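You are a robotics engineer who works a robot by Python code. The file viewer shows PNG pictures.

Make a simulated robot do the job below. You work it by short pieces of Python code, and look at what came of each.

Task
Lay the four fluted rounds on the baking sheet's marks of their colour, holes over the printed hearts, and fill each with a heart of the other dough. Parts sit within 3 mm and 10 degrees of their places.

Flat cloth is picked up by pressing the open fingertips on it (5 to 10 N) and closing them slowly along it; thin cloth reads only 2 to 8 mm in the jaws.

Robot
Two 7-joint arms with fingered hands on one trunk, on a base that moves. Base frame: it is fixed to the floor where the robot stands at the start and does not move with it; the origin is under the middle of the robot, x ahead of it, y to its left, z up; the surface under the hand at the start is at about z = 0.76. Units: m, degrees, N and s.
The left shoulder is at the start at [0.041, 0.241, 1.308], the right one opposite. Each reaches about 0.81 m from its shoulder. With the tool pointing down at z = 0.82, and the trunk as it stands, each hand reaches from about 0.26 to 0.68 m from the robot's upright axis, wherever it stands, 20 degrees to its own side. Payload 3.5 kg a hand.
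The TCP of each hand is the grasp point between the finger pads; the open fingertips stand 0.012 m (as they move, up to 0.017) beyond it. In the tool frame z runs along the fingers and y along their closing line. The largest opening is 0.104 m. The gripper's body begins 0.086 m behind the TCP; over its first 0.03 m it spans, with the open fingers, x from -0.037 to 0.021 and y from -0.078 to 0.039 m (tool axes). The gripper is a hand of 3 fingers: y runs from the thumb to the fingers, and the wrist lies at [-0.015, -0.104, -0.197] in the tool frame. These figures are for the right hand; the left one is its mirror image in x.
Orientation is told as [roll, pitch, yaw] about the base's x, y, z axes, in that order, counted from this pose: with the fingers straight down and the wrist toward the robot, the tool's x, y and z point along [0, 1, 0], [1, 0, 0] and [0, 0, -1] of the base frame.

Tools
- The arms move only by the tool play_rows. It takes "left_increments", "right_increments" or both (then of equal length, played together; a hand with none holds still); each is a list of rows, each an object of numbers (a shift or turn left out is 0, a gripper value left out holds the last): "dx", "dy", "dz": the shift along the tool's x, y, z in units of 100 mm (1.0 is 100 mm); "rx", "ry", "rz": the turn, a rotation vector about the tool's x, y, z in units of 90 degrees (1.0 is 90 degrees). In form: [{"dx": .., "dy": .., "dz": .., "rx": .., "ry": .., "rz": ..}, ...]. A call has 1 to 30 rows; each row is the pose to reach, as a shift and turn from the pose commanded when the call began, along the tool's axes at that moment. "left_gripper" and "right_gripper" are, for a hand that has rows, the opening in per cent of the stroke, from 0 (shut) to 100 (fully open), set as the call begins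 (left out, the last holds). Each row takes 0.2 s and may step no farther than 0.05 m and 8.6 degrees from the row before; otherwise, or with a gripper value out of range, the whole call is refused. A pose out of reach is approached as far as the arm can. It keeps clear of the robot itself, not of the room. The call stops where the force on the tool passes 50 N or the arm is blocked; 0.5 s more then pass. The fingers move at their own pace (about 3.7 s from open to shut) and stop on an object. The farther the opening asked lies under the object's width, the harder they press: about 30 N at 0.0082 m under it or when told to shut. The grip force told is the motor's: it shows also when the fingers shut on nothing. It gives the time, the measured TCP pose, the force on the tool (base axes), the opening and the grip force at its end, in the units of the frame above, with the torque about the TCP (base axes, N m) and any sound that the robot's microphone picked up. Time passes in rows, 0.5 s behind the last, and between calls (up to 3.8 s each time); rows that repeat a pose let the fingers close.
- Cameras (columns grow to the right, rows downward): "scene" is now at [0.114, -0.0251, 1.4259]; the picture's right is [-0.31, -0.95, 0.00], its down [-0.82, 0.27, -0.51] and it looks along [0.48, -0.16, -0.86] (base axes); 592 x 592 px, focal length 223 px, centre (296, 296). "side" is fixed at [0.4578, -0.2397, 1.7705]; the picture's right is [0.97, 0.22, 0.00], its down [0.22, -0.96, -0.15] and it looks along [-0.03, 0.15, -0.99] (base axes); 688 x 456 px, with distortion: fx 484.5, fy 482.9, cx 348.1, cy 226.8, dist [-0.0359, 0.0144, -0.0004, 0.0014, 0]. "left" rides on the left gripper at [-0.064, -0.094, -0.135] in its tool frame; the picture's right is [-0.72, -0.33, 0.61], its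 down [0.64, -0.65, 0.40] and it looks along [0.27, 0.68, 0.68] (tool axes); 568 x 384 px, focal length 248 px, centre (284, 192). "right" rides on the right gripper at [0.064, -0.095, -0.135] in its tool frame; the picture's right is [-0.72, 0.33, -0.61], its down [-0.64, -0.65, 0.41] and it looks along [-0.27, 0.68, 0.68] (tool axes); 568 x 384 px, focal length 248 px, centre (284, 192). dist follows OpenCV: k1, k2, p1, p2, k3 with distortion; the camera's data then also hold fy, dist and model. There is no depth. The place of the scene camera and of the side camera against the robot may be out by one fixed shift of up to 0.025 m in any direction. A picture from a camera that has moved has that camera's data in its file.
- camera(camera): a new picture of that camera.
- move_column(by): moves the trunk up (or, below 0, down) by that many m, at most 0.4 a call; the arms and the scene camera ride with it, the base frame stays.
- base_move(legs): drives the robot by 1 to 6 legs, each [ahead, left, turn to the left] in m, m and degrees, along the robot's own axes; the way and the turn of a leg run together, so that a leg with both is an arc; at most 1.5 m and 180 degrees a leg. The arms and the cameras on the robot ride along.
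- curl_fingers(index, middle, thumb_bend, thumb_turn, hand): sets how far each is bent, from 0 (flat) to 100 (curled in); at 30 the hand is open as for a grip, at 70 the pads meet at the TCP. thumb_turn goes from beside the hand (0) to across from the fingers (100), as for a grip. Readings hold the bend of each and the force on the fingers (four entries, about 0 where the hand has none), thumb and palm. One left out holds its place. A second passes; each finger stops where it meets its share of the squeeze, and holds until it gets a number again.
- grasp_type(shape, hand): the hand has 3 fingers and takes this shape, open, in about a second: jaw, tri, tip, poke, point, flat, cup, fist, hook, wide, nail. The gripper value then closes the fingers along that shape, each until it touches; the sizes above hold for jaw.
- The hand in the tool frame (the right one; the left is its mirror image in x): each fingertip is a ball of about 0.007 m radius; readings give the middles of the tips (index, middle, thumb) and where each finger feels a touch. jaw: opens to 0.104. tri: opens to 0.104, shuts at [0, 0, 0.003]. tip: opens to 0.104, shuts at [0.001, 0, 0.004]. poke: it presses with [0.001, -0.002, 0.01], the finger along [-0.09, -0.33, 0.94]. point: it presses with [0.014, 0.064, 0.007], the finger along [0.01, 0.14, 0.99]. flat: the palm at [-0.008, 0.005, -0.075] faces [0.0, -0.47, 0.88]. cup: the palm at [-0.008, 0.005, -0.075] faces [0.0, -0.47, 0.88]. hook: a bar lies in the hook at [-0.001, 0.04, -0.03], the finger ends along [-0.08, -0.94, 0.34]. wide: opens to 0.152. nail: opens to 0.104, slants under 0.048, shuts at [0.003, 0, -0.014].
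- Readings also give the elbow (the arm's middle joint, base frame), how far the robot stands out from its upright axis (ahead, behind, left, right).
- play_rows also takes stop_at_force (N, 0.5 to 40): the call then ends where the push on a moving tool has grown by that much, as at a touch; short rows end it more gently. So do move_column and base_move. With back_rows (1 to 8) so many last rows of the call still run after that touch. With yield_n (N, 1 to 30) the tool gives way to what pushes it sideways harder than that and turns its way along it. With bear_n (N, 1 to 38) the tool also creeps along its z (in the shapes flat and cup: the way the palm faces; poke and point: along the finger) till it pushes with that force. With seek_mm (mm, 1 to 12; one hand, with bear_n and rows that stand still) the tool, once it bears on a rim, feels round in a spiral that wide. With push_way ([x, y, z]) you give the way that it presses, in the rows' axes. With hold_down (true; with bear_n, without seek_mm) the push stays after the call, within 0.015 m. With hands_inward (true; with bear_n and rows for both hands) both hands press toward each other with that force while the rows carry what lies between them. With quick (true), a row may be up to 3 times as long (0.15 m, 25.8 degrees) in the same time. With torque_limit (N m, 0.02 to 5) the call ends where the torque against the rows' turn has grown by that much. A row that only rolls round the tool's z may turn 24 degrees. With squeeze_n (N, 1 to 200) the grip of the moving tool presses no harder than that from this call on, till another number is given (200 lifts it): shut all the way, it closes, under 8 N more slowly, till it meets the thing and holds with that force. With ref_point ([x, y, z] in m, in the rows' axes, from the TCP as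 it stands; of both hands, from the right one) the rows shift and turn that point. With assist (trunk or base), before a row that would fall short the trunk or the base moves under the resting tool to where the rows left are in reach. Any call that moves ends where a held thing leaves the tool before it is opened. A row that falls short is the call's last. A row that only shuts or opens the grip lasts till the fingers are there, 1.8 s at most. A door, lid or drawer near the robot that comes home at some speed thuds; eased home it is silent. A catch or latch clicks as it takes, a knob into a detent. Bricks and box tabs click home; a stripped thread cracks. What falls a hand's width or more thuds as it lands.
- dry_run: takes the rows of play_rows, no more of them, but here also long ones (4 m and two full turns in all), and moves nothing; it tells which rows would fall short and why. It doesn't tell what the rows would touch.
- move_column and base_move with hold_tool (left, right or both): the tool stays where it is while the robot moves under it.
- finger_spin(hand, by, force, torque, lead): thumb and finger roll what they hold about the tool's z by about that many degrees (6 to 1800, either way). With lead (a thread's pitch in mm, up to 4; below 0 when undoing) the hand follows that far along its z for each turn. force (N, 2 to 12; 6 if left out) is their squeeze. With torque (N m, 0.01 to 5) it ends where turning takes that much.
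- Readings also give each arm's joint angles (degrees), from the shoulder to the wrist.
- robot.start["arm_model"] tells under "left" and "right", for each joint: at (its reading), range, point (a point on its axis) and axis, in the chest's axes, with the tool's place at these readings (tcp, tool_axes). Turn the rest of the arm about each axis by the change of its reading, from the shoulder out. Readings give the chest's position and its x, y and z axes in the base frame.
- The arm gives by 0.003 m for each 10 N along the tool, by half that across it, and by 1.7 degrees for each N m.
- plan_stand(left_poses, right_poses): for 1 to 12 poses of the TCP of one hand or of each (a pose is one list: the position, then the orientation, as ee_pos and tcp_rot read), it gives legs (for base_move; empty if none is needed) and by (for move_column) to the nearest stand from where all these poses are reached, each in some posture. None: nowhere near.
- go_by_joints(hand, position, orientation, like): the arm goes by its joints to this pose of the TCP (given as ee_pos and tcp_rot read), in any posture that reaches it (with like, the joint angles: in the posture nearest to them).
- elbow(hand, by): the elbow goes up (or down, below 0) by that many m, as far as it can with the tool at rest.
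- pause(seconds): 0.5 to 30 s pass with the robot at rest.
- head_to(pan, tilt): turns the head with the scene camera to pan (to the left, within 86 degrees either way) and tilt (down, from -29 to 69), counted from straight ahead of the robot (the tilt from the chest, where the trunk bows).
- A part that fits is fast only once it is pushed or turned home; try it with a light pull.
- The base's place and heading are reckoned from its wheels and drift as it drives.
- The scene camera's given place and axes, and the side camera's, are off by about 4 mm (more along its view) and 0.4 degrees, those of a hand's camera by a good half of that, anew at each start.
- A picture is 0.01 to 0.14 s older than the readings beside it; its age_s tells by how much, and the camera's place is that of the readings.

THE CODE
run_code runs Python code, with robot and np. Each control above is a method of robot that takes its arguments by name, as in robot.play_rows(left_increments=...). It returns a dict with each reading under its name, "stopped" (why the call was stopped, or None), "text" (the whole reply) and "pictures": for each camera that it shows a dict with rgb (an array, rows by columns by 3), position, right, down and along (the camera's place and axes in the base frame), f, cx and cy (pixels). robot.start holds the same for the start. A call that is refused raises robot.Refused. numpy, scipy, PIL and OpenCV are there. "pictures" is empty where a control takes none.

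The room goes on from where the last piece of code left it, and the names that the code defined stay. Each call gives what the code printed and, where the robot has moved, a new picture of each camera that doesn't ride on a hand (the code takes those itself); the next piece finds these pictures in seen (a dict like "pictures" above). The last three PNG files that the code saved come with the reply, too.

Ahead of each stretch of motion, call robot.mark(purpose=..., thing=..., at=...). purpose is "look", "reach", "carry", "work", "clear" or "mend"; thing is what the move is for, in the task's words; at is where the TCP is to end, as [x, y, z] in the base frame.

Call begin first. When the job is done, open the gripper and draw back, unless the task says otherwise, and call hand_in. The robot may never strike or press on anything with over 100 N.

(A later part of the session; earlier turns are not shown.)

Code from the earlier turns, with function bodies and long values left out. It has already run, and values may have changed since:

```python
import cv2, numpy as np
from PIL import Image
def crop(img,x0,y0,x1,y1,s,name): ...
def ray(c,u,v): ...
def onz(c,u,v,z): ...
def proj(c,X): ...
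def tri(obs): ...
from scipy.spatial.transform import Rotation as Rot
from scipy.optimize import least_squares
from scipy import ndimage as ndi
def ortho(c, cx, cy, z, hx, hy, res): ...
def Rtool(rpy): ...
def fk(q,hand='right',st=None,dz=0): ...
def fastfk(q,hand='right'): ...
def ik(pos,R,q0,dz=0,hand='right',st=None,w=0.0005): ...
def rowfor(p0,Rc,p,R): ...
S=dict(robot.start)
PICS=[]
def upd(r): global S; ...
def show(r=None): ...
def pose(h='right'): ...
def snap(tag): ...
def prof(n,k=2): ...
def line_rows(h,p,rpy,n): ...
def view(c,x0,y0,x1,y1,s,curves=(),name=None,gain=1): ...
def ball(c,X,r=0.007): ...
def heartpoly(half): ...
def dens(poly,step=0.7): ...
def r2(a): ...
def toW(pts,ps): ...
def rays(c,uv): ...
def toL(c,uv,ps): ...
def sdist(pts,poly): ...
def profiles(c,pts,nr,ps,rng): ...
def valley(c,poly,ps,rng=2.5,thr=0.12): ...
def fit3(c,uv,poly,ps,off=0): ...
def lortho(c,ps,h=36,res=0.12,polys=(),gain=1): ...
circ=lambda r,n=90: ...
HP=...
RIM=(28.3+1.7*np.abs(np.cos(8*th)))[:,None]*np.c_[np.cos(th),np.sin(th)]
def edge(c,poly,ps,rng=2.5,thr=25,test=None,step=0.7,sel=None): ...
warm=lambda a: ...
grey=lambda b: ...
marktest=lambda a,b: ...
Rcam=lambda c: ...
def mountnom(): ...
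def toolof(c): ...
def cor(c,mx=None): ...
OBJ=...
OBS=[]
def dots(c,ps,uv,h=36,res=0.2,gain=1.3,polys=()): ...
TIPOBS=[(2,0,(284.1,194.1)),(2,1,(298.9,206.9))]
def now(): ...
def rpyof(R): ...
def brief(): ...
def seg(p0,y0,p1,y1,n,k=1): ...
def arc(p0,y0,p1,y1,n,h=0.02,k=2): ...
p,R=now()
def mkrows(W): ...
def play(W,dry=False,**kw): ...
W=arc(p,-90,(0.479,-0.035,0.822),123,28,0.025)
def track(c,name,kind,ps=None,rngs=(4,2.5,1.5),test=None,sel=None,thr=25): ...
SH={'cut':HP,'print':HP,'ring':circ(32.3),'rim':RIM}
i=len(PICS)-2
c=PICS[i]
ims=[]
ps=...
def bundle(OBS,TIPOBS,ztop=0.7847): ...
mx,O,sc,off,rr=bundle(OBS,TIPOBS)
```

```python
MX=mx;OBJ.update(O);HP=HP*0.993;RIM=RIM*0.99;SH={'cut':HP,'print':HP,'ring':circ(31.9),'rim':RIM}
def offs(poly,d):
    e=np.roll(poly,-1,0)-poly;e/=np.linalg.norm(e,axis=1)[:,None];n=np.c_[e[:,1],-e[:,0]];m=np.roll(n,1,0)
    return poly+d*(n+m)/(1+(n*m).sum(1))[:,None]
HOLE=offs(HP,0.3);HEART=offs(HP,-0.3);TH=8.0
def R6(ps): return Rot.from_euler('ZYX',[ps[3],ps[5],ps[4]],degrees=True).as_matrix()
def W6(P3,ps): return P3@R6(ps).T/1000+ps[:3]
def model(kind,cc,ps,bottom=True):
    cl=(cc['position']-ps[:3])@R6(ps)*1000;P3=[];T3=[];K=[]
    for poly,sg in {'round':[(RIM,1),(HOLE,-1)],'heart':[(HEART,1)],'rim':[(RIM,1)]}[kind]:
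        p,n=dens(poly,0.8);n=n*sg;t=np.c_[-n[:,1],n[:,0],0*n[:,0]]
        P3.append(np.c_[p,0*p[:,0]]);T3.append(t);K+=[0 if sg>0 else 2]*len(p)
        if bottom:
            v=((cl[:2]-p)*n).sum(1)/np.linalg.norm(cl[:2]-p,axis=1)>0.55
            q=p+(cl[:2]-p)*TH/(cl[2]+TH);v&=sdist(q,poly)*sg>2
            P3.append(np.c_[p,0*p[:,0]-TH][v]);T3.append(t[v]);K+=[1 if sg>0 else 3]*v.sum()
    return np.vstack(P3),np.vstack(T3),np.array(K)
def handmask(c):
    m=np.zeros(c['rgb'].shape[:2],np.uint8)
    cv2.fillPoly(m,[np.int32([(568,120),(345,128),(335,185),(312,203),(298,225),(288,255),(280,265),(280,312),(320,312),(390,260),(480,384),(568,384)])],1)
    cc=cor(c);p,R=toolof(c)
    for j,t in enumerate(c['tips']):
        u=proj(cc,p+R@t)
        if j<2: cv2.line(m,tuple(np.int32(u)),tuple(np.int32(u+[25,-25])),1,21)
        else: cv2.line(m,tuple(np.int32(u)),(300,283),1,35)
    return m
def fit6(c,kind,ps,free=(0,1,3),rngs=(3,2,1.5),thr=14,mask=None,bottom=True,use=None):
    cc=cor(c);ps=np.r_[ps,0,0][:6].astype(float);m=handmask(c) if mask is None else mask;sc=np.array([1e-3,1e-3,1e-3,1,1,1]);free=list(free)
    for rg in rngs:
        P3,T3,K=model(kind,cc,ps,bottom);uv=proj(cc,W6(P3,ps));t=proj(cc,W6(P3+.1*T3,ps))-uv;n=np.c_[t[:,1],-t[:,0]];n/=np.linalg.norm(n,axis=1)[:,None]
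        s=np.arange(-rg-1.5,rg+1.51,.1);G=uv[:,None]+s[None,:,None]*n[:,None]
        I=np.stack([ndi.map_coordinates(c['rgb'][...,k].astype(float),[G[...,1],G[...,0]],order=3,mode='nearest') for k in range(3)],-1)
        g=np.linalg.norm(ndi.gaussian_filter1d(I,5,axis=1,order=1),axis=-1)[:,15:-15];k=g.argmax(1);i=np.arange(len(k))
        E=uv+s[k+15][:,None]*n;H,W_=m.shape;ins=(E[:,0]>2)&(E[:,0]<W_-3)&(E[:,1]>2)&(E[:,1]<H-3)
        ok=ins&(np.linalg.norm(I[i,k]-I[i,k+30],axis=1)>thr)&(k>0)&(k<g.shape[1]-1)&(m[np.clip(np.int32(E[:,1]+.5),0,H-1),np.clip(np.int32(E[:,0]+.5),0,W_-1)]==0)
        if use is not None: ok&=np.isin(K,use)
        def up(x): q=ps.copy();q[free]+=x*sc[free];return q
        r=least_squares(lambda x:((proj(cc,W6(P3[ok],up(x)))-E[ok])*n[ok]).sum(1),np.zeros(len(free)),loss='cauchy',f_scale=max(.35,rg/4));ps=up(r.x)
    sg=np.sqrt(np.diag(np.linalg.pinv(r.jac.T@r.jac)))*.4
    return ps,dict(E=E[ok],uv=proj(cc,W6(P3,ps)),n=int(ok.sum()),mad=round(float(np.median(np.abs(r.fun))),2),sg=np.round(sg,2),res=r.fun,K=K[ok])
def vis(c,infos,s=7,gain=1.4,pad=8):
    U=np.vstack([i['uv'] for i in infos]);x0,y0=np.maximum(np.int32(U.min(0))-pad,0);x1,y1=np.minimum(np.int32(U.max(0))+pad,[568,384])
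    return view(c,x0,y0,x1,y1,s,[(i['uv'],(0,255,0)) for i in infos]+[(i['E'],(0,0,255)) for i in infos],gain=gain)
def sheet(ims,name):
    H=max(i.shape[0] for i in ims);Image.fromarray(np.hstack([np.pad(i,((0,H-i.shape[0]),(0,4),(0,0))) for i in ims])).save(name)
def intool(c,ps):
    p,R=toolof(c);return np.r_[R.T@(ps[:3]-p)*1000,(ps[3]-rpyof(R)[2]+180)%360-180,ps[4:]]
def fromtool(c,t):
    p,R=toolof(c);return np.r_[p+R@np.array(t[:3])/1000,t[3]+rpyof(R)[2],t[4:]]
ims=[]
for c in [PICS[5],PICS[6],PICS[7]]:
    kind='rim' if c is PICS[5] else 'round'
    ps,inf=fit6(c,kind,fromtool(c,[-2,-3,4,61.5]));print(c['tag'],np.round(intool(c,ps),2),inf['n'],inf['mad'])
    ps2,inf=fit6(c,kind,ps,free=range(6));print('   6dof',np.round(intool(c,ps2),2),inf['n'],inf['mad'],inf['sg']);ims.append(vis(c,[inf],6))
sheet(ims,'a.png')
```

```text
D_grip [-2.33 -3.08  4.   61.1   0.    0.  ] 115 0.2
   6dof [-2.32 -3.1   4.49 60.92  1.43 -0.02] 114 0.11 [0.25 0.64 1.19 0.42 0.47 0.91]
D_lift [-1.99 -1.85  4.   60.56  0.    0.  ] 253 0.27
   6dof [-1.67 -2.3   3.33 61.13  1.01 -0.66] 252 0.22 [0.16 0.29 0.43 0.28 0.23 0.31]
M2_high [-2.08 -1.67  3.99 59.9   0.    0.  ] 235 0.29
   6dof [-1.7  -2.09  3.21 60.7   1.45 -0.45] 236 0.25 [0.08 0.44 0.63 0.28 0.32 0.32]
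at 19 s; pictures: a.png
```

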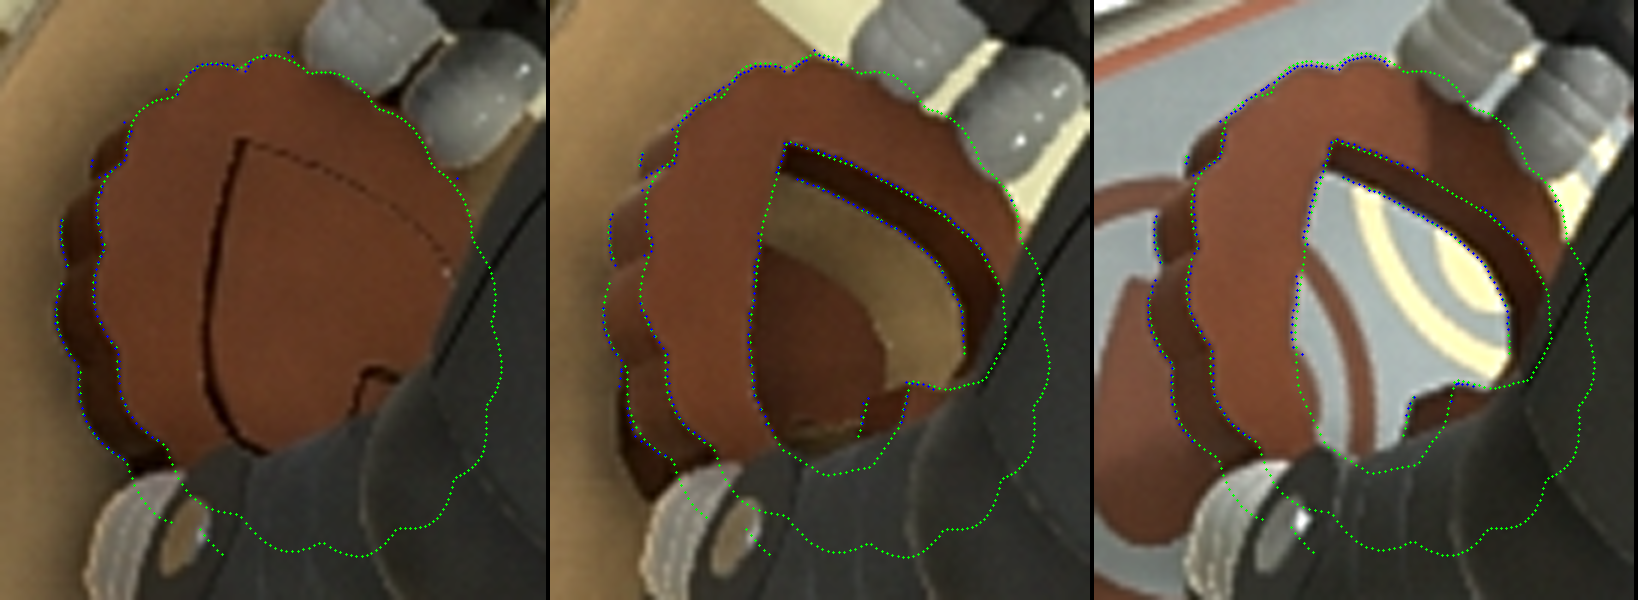

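```python
def tcpfor(target,t,z):
    y=(target[3]-t[3]+180)%360-180; p=np.array(target[:3])-Rtool([0,0,y])@np.r_[t[0],t[1],0]/1000;p[2]=z;return p,y
tin=np.array([-1.8,-2.0,3.4,60.5])
T,y=tcpfor(OBJ['M2'],tin,0.784);p,R=now();print(T,y)
play(seg(p,rpyof(R)[2],T,y,4))
c=snap('M2_low')
def markfit(c,names):
    cc=cor(c);m=handmask(c);U=[]
    x=np.zeros(3)
    def ps(n,x):
        o=OBJ[n].copy();o[:2]=OBJ['M2'][:2]+r2(x[2])@(o[:2]-OBJ['M2'][:2])+x[:2]/1e3;o[3]+=x[2];return o
    for rg in (4,2.5,1.5):
        U=[(n,k,edge(cc,SH[k],ps(n,x),rg,test=marktest)) for n in names for k in ('print','ring')]
        U=[(n,k,uv[m[np.int32(uv[:,1]),np.int32(uv[:,0])]==0]) for n,k,uv in U if len(uv)]
        s=least_squares(lambda x:np.concatenate([sdist(toL(cc,uv,ps(n,x)),SH[k]) for n,k,uv in U if len(uv)]+[[x[2]*3]]),x,loss='cauchy',f_scale=.5);x=s.x
    print('marks shift',np.round(x,2),'n',len(s.fun),'mad',np.round(np.median(np.abs(s.fun)),2))
    return {n:ps(n,x) for n in ['M1','M2','M3','M4']}
Mk=markfit(c,['M1'])
ps,inf=fit6(c,'round',fromtool(c,tin));print(np.round(intool(c,ps),2),inf['mad']);print('err mm',np.round((ps[:3]-Mk['M2'][:3])*1e3,2),ps[3]-Mk['M2'][3])
sheet([vis(c,[inf],7,pad=25)],'a.png')
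```

```text
[ 0.4810033  -0.03673054  0.784     ] 124.00856983807739
t 19.8 stop None | tcp [ 0.4789 -0.0358  0.7834] [ -0.15  -0.14 124.06] ee [0.4798, -0.0348, 0.7824] F [0.4, 0.3, -1.0] w 0.0508 gf 8.0 ff [5.2, 3.5, 0.0, 0.0, 8.4, 0.1] tips [[0.0057, 0.0305, 0.004], [-0.0106, 0.0306, 0.004], [-0.0007, -0.0352, 0.0035]] q [59.4, 11.0, -49.7, 68.8, 78.6, -92.9, -81.1]
marks shift [-1.45  0.02  0.01] n 370 mad 0.32
[-1.91 -2.    3.4  60.15  0.    0.  ] 0.29
err mm [-0.57  0.98 13.87] -0.30710581801096737
at 20 s; pictures: scene, side, a.png
```

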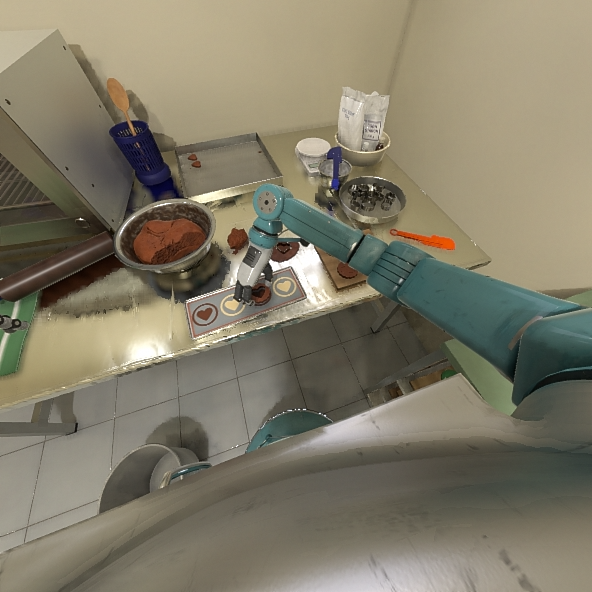

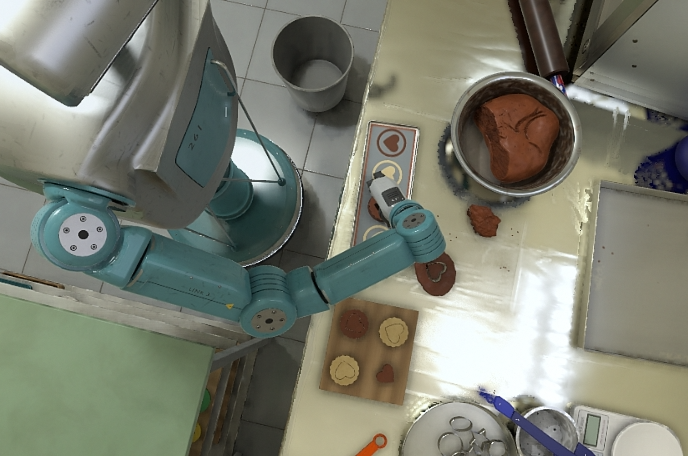

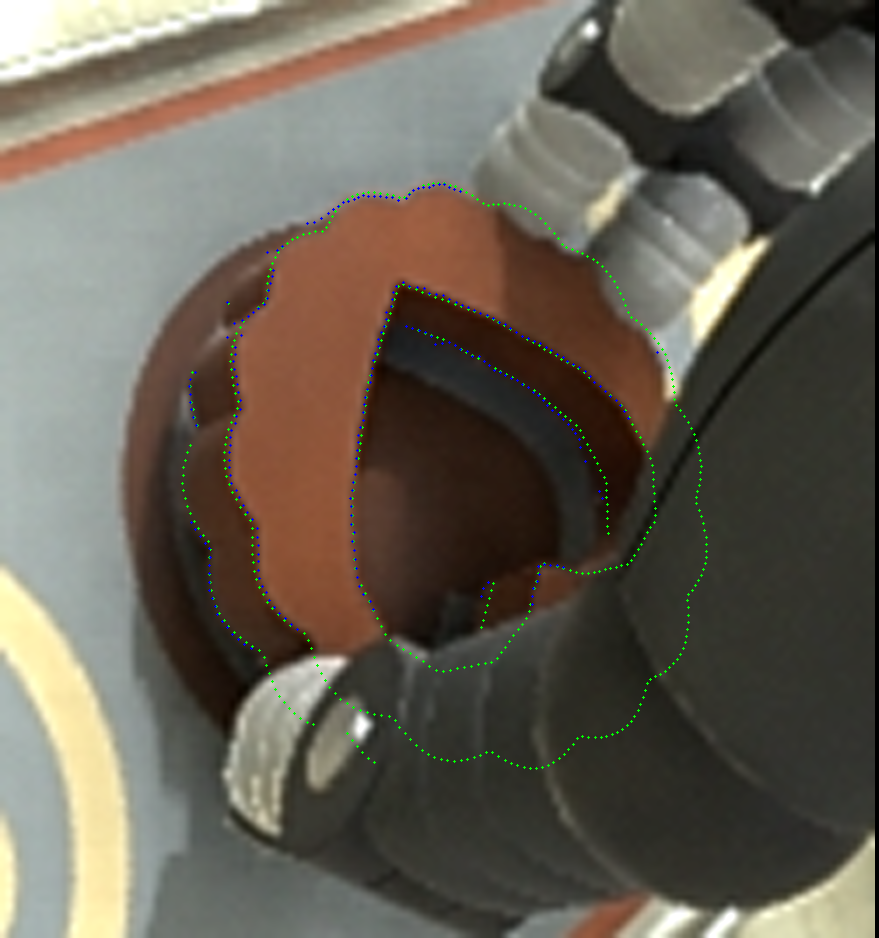

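```python
def rel(ds,dy=None,**kw):
    # shifts in mm along the base axes, turns in degrees about the upright
    p,R=now();dy=dy if dy is not None else [0]*len(ds)
    return play([(p+np.array(d)/1e3,Rot.from_euler('z',a,degrees=True).as_matrix()@R) for d,a in zip(ds,dy)],**kw)
rel([(0.6,-1.0,-1.2*i) for i in range(1,9)],[0.2]*8,stop_at_force=2.0);print(S.get('right_touch'))
c=snap('M2_touch')
Mk=markfit(c,['M1'])
ps,inf=fit6(c,'round',fromtool(c,tin));print(np.round(intool(c,ps),2),inf['mad']);print('err mm',np.round((ps[:3]-Mk['M2'][:3])*1e3,2),ps[3]-Mk['M2'][3])
sheet([vis(c,[inf],7,pad=25)],'a.png')
```

```text
t 21.9 stop stopped in row 8 (right hand): the force on the tool changed by as much as was asked; the commanded pose now lies on the row's line, as far along as the tool got | tcp [ 0.4799 -0.038   0.7774] [ -0.22  -0.16 124.02] ee [0.4807, -0.0378, 0.7743] F [-0.2, -0.4, -0.2] w 0.0508 gf 7.9 ff [5.8, 3.3, 0.1, 0.0, 8.3, 0.1] tips [[0.0057, 0.0305, 0.004], [-0.0106, 0.0306, 0.004], [-0.0007, -0.0352, 0.0035]] q [59.0, 10.9, -49.9, 67.8, 78.3, -92.3, -82.2]
[[0.006, 0.026, 0.0038], [-0.0086, 0.0256, 0.0045], [0.001, -0.0308, 0.0026]]
marks shift [-1.32 -0.45 -0.01] n 430 mad 0.13
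[-1.71 -1.95  3.4  60.21  0.    0.  ] 0.21
err mm [ 0.1  -0.79  7.89] -0.2652141248365467
at 22 s; pictures: scene, side, a.png
```

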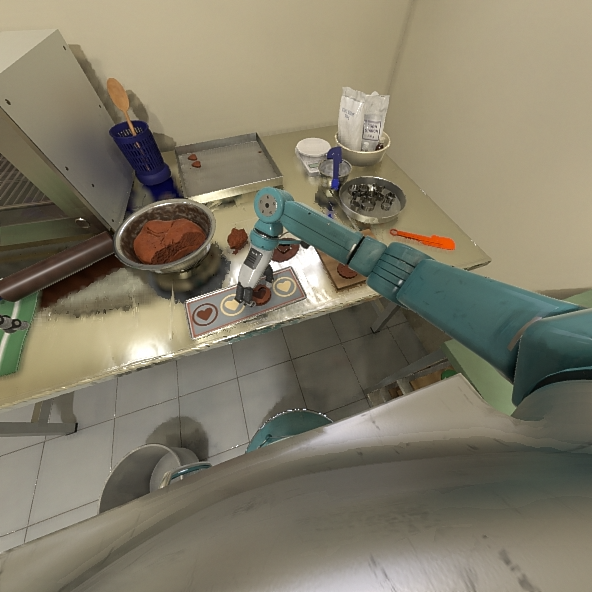

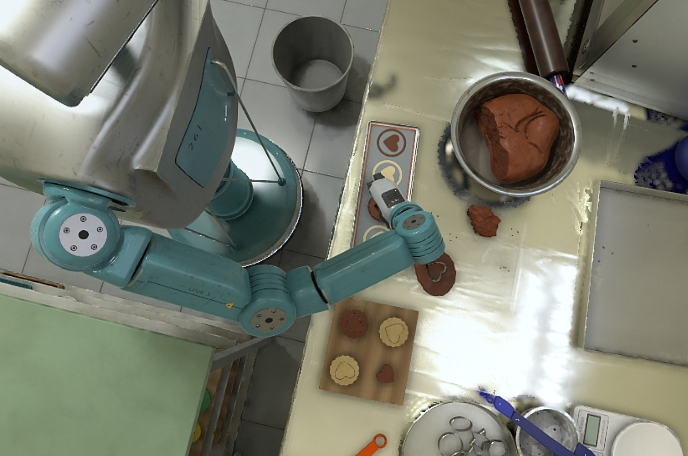

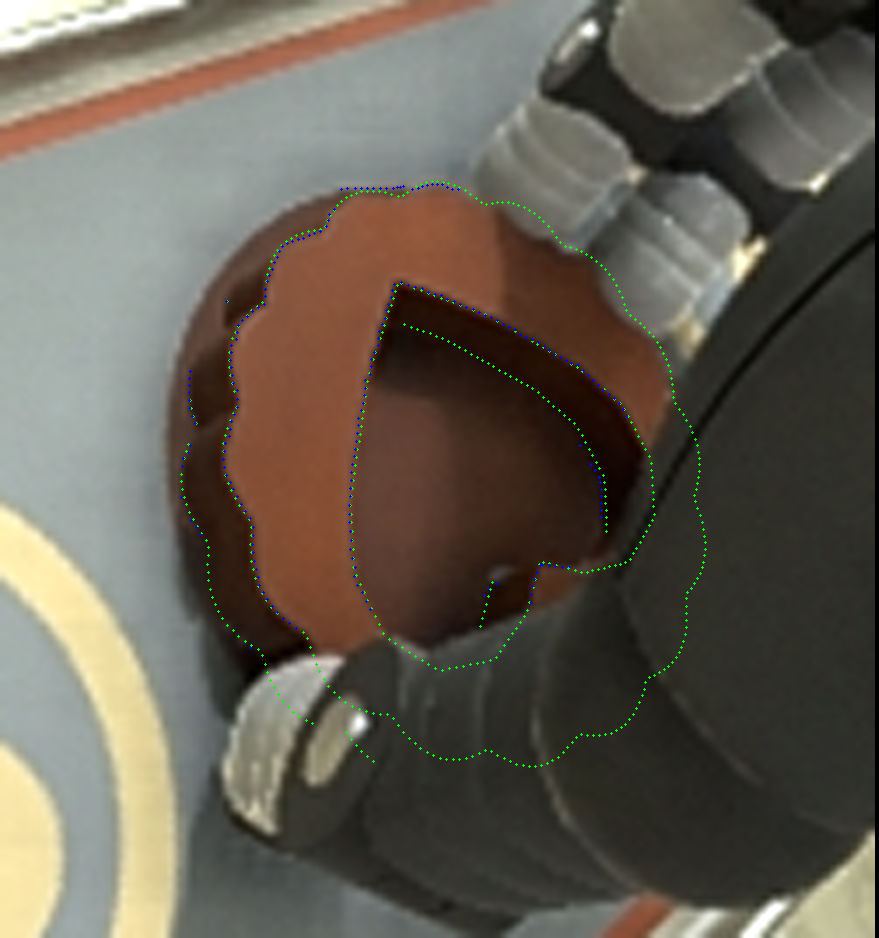

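```python
p,R=now();robot.mark(purpose='clear',thing='brown fluted round',at=[float(p[0]),float(p[1]),0.815])
upd(robot.play_rows(right_increments=[{}],right_gripper=64));brief()
rel([(0,0,z) for z in (3,10,22,36)])
c=snap('M2_left');Mk=markfit(c,['M1'])
ps,inf=fit6(c,'round',Mk['M2']+[0,0,0.008,0]);print('err mm',np.round((ps[:3]-Mk['M2'][:3])*1e3,2),ps[3]-Mk['M2'][3],inf['mad'])
sheet([vis(c,[inf],6,pad=20),lortho(cor(c),Mk['M1'],60,0.2,polys=[(circ(50),(0,255,0)),(circ(40),(0,255,0))])],'a.png')
```

```text
t 23.1 stop None | tcp [ 0.4799 -0.0382  0.7775] [ -0.23  -0.16 124.01] ee [0.4809, -0.0379, 0.7744] F [-0.6, 0.4, 0.3] w 0.0672 gf 0.0 ff [0.1, 0.4, 0.1, 0.0, 0.0, 0.1] tips [[0.0062, 0.0395, 0.0043], [-0.0107, 0.0435, 0.0037], [0.0001, -0.0419, 0.0034]] q [59.0, 10.9, -49.9, 67.8, 78.3, -92.3, -82.2]
t 24.4 stop None | tcp [ 0.4807 -0.0363  0.8122] [ -0.28   0.05 123.87] ee [0.4804, -0.0376, 0.8118] F [0.6, 0.2, 0.1] w 0.0663 gf 0.0 ff [0.0, 0.0, 0.0, 0.0, 0.0, 0.0] tips [[0.0062, 0.0395, 0.0043], [-0.0112, 0.0412, 0.0045], [0.0, -0.0411, 0.0032]] q [62.8, 12.9, -52.1, 71.8, 82.8, -93.2, -77.5]
marks shift [-1.43  0.97 -0.  ] n 443 mad 0.24
err mm [ 0.16 -1.78  8.  ] 0.2507791473998111 0.47
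at 24 s; pictures: scene, side, a.png
```

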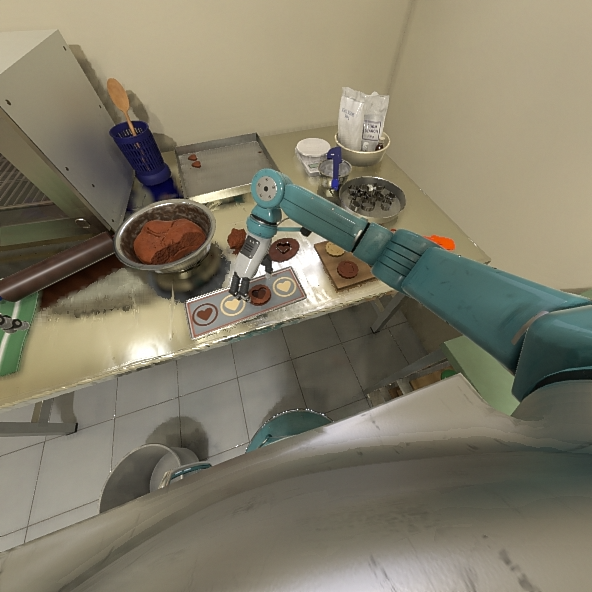

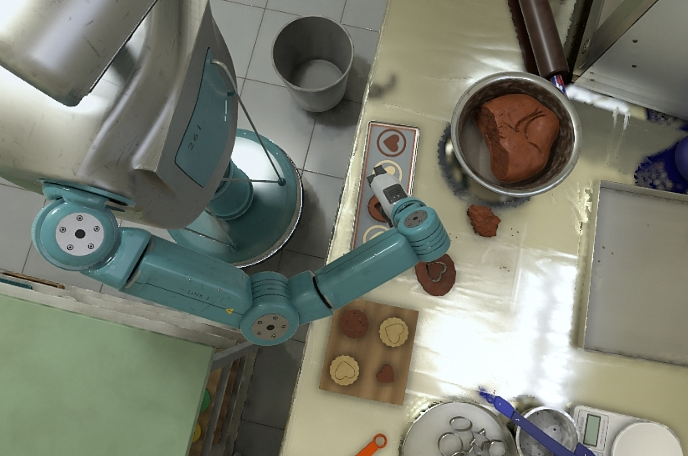

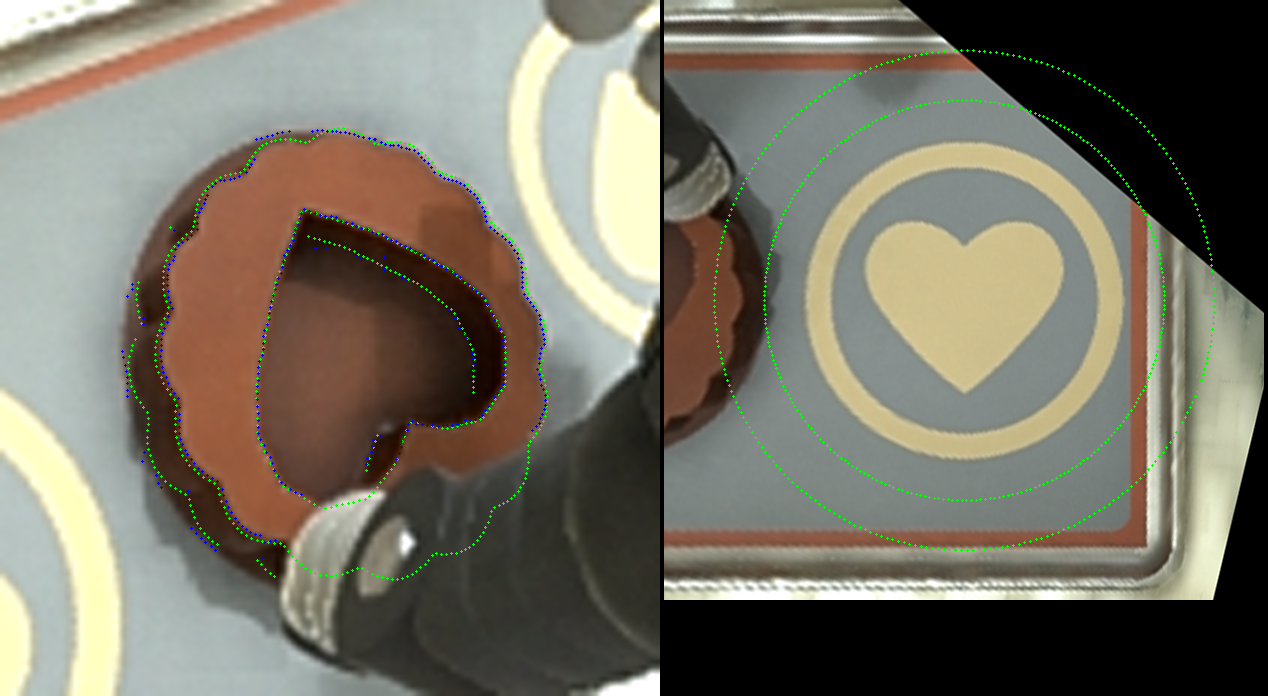

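```python
def travel(T,y,h=0.02,n=None,**kw):
    p,R=now();y0=rpyof(R)[2]
    if y0<-150: y0+=360
    n=n or int(np.ceil(max(np.linalg.norm(T-p)/0.04,abs(y-y0)/8.2)))+2
    return play(arc(p,y0,T,y,n,h),**kw)
tg=np.array([-2,-2,4,216.8-55])
T,y=tcpfor(OBJ['A'],tg,0.815)
robot.mark(purpose='reach',thing='second brown fluted round',at=[float(T[0]),float(T[1]),0.790])
travel(T,y,right_gripper=70)
c=snap('A_high');Image.fromarray(c['rgb']).resize((1136,768),Image.BICUBIC).save('b.png')
ps,uv,e,m=track(c,'A','cut');print(np.round(ps,4),len(uv),e,m,np.round(intool(c,ps),2))
ps2,inf=fit6(c,'rim',ps);print(np.round(ps2,4),inf['mad'])
sheet([vis(c,[inf],7,pad=20)],'a.png')
```

```text
t 27.0 stop None | tcp [ 0.4791 -0.2856  0.8158] [ 0.29  0.07 55.32] ee [0.4793, -0.2849, 0.8152] F [0.2, 1.0, 0.0] w 0.0716 gf 0.0 ff [0.0, 0.1, 0.2, 0.0, 0.0, 0.0] tips [[0.0058, 0.0424, 0.0044], [-0.0114, 0.043, 0.0036], [-0.0005, -0.0444, 0.0036]] q [31.4, 55.0, -24.4, 104.6, 77.6, -66.6, -31.6]
[  0.4771  -0.2873   0.7851 216.7994] 173 0.14665316857765054 -0.07260790264582372 [  0.57  -2.5   30.71 161.47]
[  0.4772  -0.2874   0.7851 216.7216   0.       0.    ] 0.2
at 27 s; pictures: scene, side, b.png, a.png
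```

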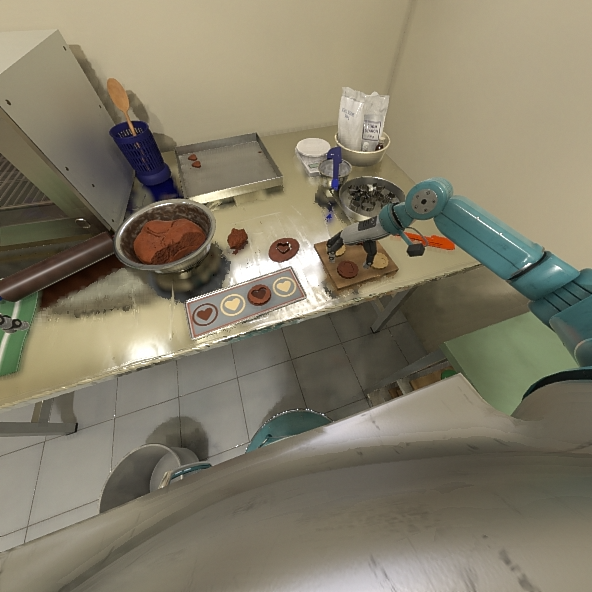

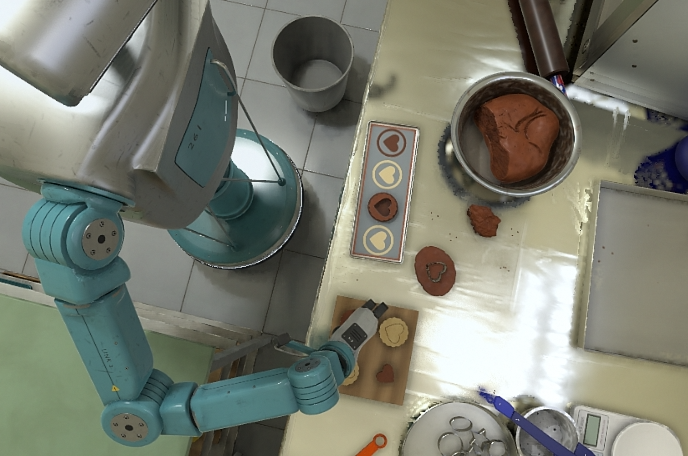

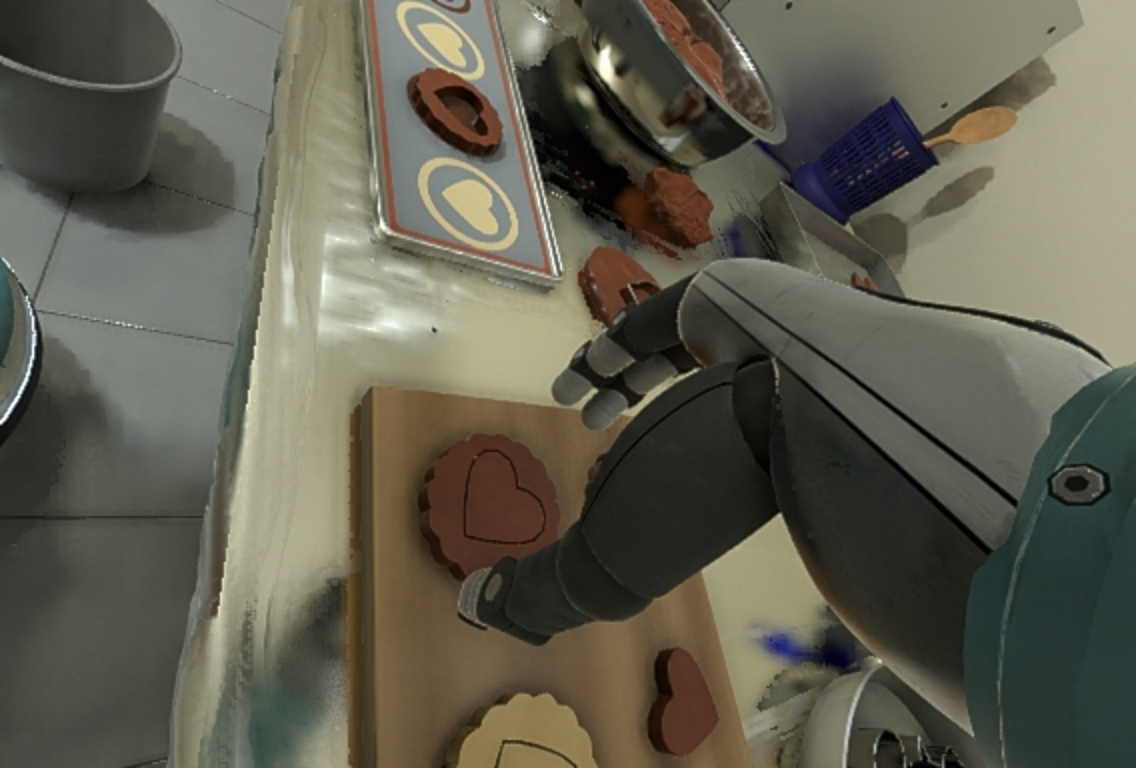

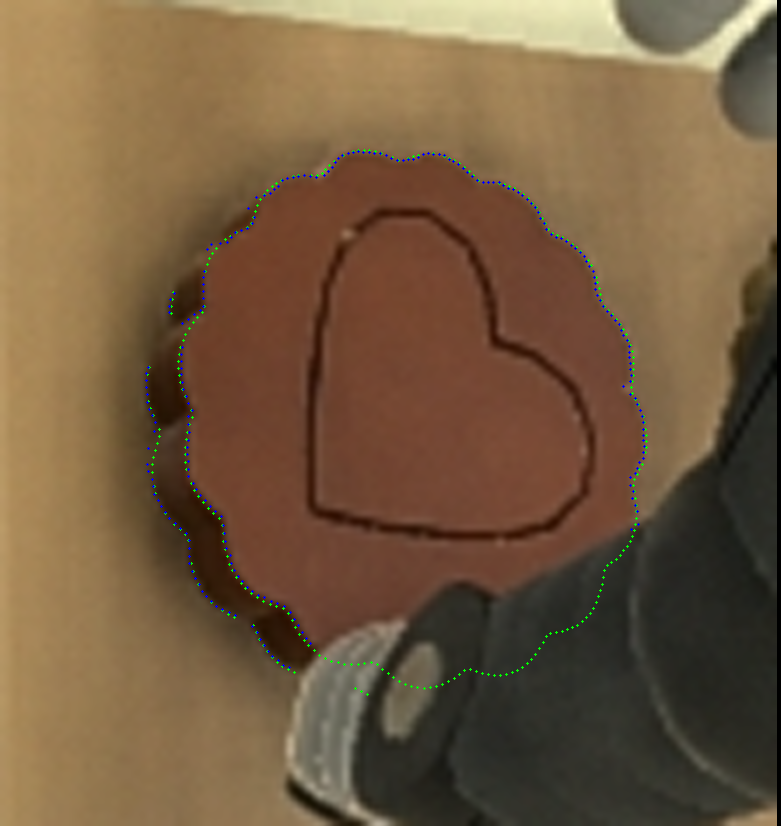

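```python
def descend_to(ps,tg,zt,zend):
    T,y=tcpfor(ps,tg,zt);p,R=now();y0=rpyof(R)[2];y=y0+(y-y0+180)%360-180
    n=max(2,int(np.ceil((p[2]-zt)/0.005)))
    W=[(np.r_[p[:2]+(T[:2]-p[:2])*min(1,(i+1)/2),p[2]+(zt-p[2])*(i+1)/n],y0+(y-y0)*min(1,(i+1)/2)) for i in range(n)]
    W+=[(np.r_[T[:2],z],y) for z in np.arange(zt-0.0013,zend-1e-5,-0.0013)]
    return play(W,stop_at_force=2.0)
descend_to(ps,np.array([-2,-1.5,4,161.5]),0.793,0.784);print(S.get('right_touch'))
c=snap('A_touch');ps,uv,e,m=track(c,'A','cut',ps=ps);print(np.round(intool(c,ps),2),e)
assert now()[0][2]<0.7915
upd(robot.play_rows(right_increments=[dict(dz=-0.007)]*5,right_gripper=0,squeeze_n=6));brief();print(S.get('right_touch'))
assert 0.045<S['right_gripper_width']<0.062
robot.mark(purpose='carry',thing='second brown fluted round',at=[0.473,0.107,0.778])
upd(robot.play_rows(right_increments=[dict(dz=-z/100) for z in (0.5,2,4.5,8,12,18,26)]));brief();print(S.get('right_touch'))
c=snap('A_lift');ps,inf=fit6(c,'round',fromtool(c,[-2,-2,3.6,161.5]),rngs=(4,3,2,1.5));print(np.round(intool(c,ps),2),inf['mad'])
ps2,inf=fit6(c,'round',ps,free=range(6));print('   6dof',np.round(intool(c,ps2),2),inf['n'],inf['mad'],inf['sg']);sheet([vis(c,[inf],7,pad=20)],'a.png')
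```

```text
t 29.6 stop stopped in row 11 (right hand): the force on the tool changed by as much as was asked; the commanded pose now lies on the row's line, as far along as the tool got | tcp [ 0.4765 -0.2842  0.7886] [-0.24 -0.16 55.31] ee [0.4772, -0.2846, 0.7876] F [0.7, -1.4, 1.4] w 0.0717 gf 0.1 ff [0.1, 1.7, 0.0, 0.0, 0.0, 0.0] tips [[0.0058, 0.0424, 0.0044], [-0.0114, 0.043, 0.0036], [-0.0005, -0.0444, 0.0036]] q [28.4, 54.0, -25.1, 103.2, 76.0, -63.0, -34.0]
[None, [-0.008, 0.0438, 0.0128], None]
[ -1.87  -1.55   3.57 161.37] 0.1504474626356106
t 31.8 stop None | tcp [ 0.4764 -0.2841  0.7887] [-0.18 -0.05 55.33] ee [0.4772, -0.2846, 0.7877] F [-0.2, 0.7, 1.1] w 0.051 gf 6.5 ff [3.5, 2.2, 0.0, 0.0, 5.7, 0.1] tips [[0.0068, 0.0315, 0.0041], [-0.0109, 0.0335, 0.004], [0.0006, -0.035, 0.0037]] q [28.5, 54.0, -25.2, 103.2, 75.9, -63.2, -33.9]
[[0.0048, 0.0271, 0.0042], [-0.01, 0.0268, 0.0043], [0.0, -0.0294, 0.003]]
t 33.7 stop None | tcp [ 0.477  -0.2853  0.8154] [-0.26 -0.04 55.35] ee [0.4757, -0.2846, 0.8143] F [-0.1, 0.2, -0.5] w 0.051 gf 6.4 ff [3.5, 2.1, 0.0, 0.0, 5.6, 0.0] tips [[0.0068, 0.0315, 0.0041], [-0.0109, 0.0335, 0.004], [0.0006, -0.035, 0.0037]] q [30.2, 55.7, -24.1, 105.9, 77.2, -65.7, -31.3]
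[[0.0052, 0.027, 0.0038], [-0.0097, 0.0267, 0.0041], [0.0006, -0.029, 0.0036]]
[ -2.62  -0.89   3.6  161.94   0.     0.  ] 0.29
   6dof [ -2.87  -0.4    4.21 161.66   1.37  -0.07] 257 0.22 [0.31 0.16 0.48 0.25 0.35 0.29]
at 34 s; pictures: scene, side, a.png
```

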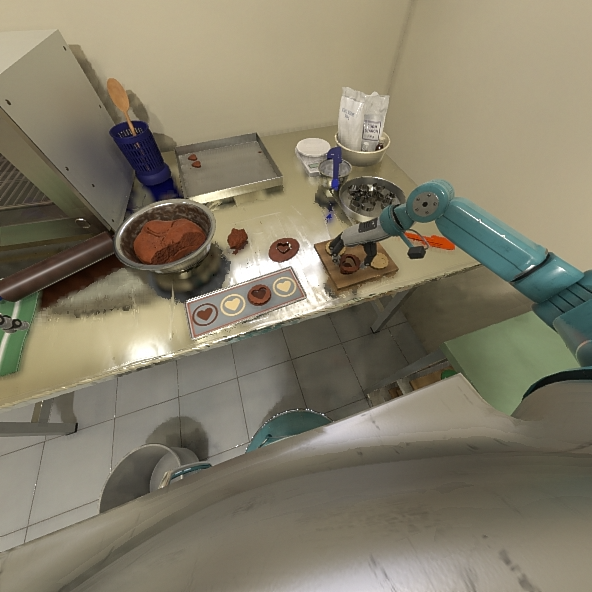

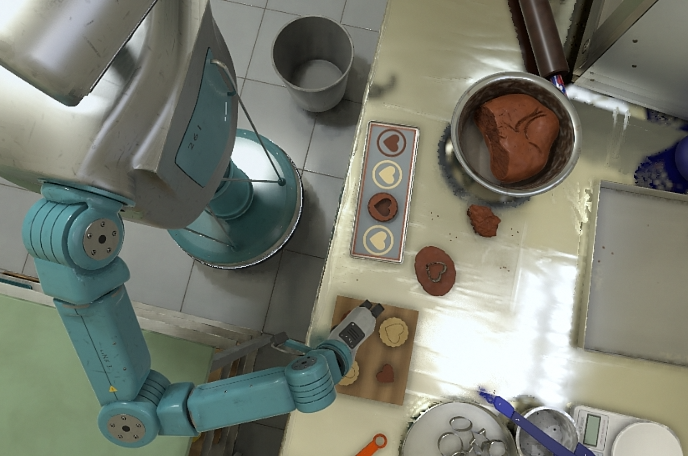

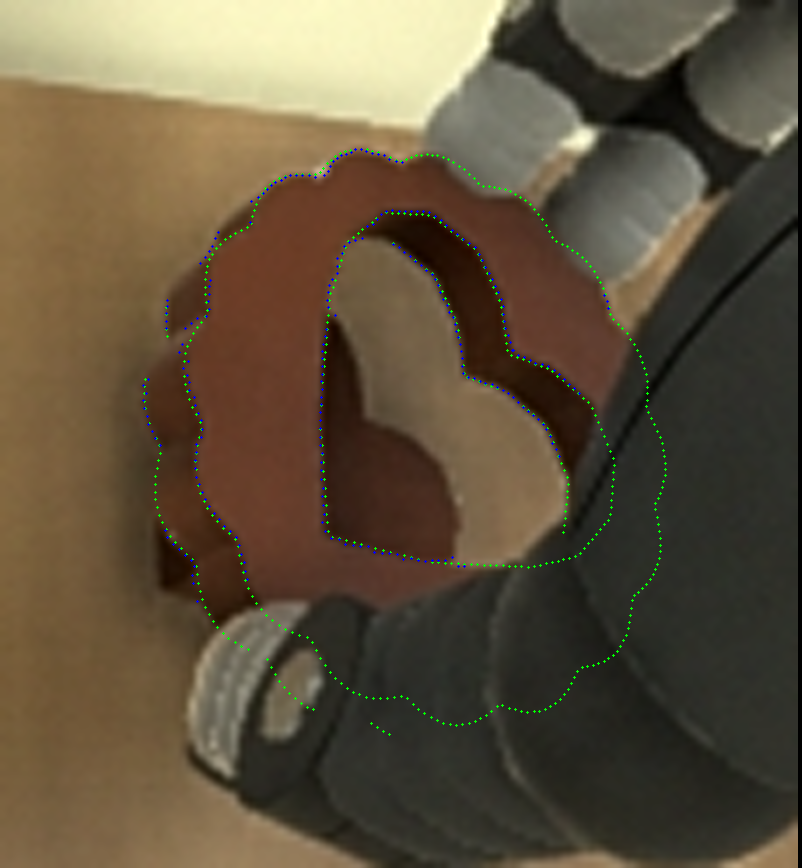

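```python
tin=np.array([-2.7,-0.8,3.7,161.8])
T,y=tcpfor(OBJ['M4'],tin,0.790)
travel(T,y,h=0.03)
c=snap('M4_low');Image.fromarray(c['rgb']).resize((1136,768),Image.BICUBIC).save('b.png')
Mk=markfit(c,['M3','M4'])
ps,inf=fit6(c,'round',fromtool(c,tin));print(np.round(intool(c,ps),2),inf['mad']);err=(ps[:3]-Mk['M4'][:3])*1e3;print('err mm',np.round(err,2),ps[3]-Mk['M4'][3])
def mkinfo(c,ps): return dict(uv=proj(cor(c),toW(np.vstack([dens(SH['ring'],2)[0],dens(HP,2)[0]]),ps)),E=np.zeros((0,2)))
sheet([vis(c,[inf,mkinfo(c,Mk['M4'])],7,pad=25)],'a.png')
```

```text
t 36.6 stop None | tcp [0.4711 0.108  0.7909] [-0.17  0.13 22.52] ee [0.4718, 0.1079, 0.7898] F [0.7, 0.1, -0.5] w 0.0505 gf 6.6 ff [3.6, 2.0, 0.1, 0.0, 5.8, 0.0] tips [[0.0068, 0.0315, 0.0041], [-0.0109, 0.0335, 0.004], [0.0008, -0.0335, 0.0032]] q [49.1, -3.3, -64.5, 90.6, 7.9, -83.4, 46.2]
marks shift [-2.82  2.88  0.07] n 433 mad 0.16
[ -2.31  -1.01   3.7  161.41   0.     0.  ] 0.21
err mm [ 1.64 -2.59 21.05] -0.644285601497927
at 37 s; pictures: scene, side, b.png, a.png
```

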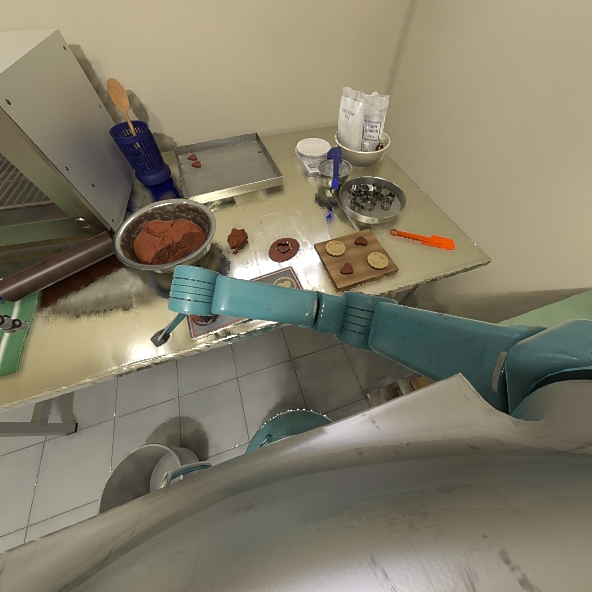

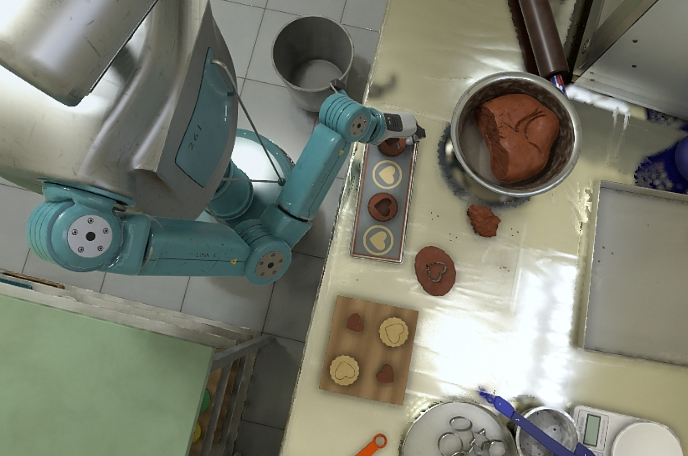

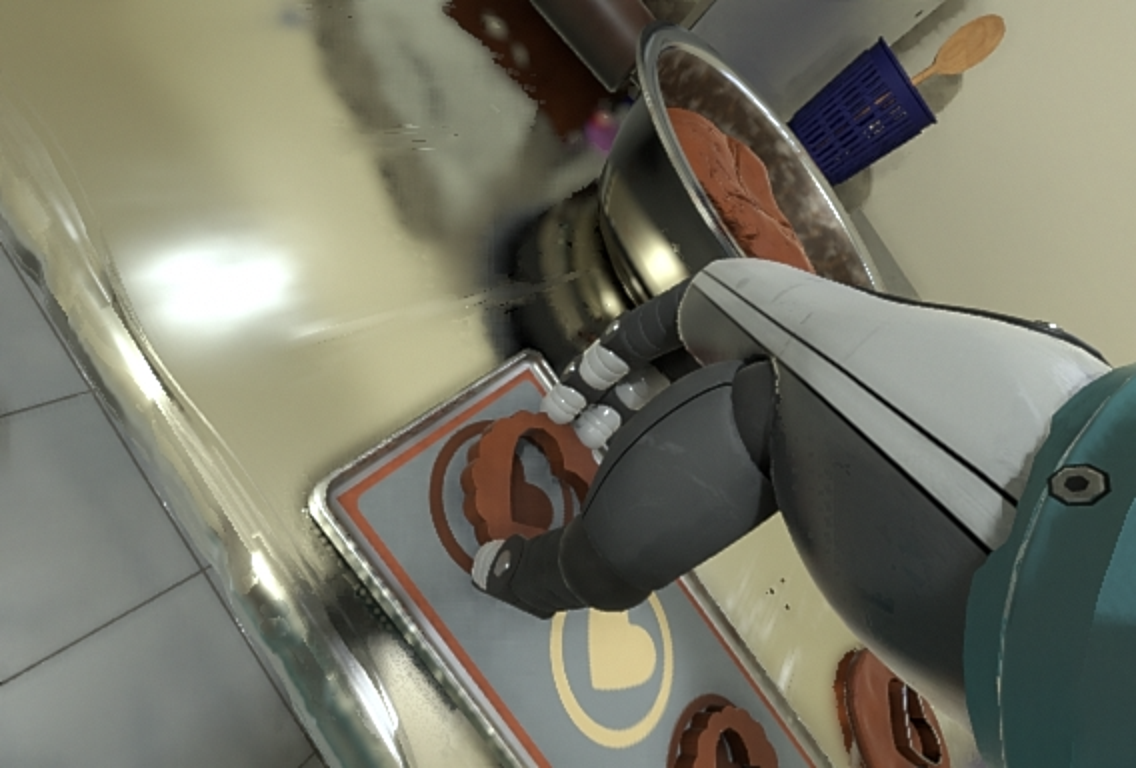

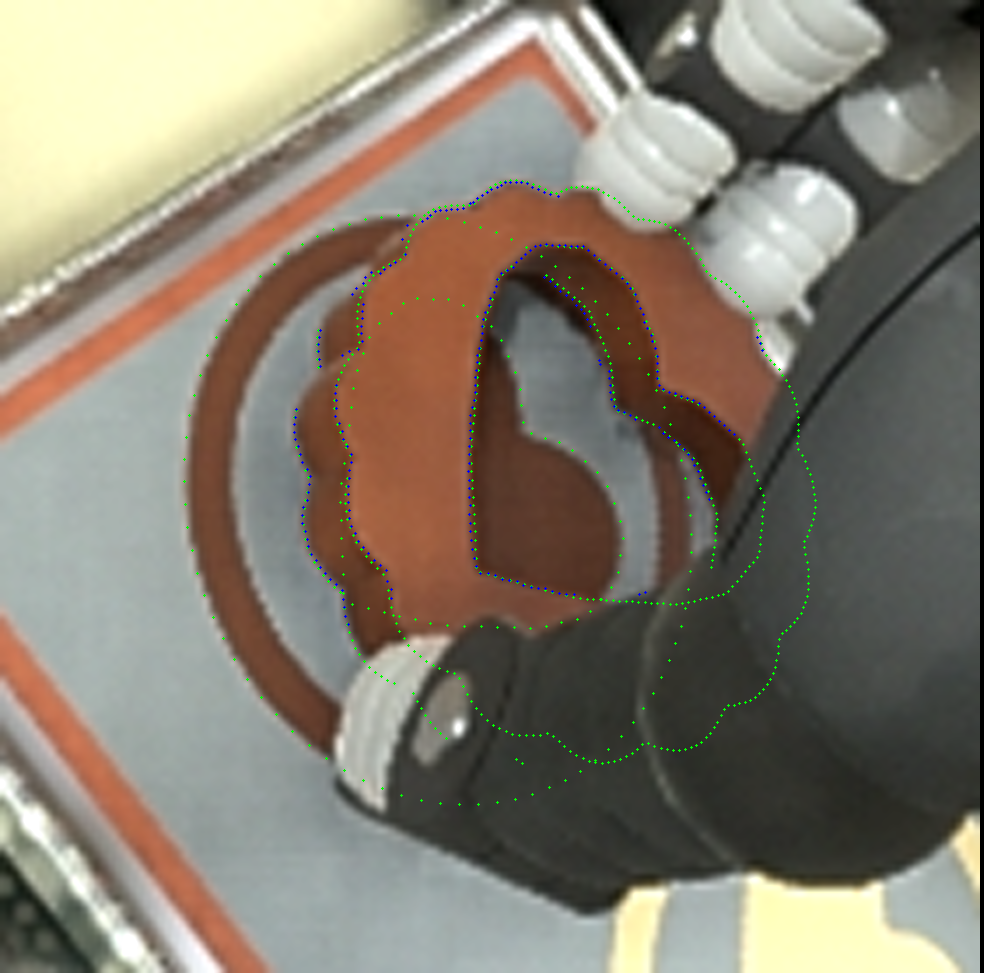

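```python
def setdown(err,dy,h):
    zs=list(np.arange(3,h-3,3.0))+list(np.arange(h-3,h+4,1.2))
    return rel([(-err[0]*min(1,(i+1)/2),-err[1]*min(1,(i+1)/2),-z) for i,z in enumerate(zs)],[-dy]*len(zs),stop_at_force=2.0)
setdown(err,-0.5,13)
c=snap('M4_touch');Mk=markfit(c,['M3','M4'])
ps,inf=fit6(c,'round',fromtool(c,tin));print(np.round(intool(c,ps),2),inf['mad']);err=(ps[:3]-Mk['M4'][:3])*1e3;print('err mm',np.round(err,2),ps[3]-Mk['M4'][3])
sheet([vis(c,[inf,mkinfo(c,Mk['M4'])],7,pad=25)],'a.png')
```

```text
t 38.8 stop stopped in row 9 (right hand): the force on the tool changed by as much as was asked; the commanded pose now lies on the row's line, as far along as the tool got | tcp [0.4698 0.1112 0.7772] [ 0.09  0.38 23.04] ee [0.4697, 0.1109, 0.7755] F [0.2, 0.3, 1.0] w 0.0507 gf 6.3 ff [3.5, 3.0, 0.0, 0.0, 5.9, 0.0] tips [[0.0068, 0.0315, 0.0041], [-0.0109, 0.0335, 0.004], [0.0008, -0.0335, 0.0032]] q [53.4, -1.3, -71.0, 88.7, 12.5, -80.0, 52.1]
marks shift [-3.55  3.76 -0.37] n 374 mad 0.21
[ -2.33  -1.04   3.7  161.33   0.     0.  ] 0.2
err mm [-0.02 -0.34  7.36] 0.24076597287688628
at 39 s; pictures: scene, side, a.png
```

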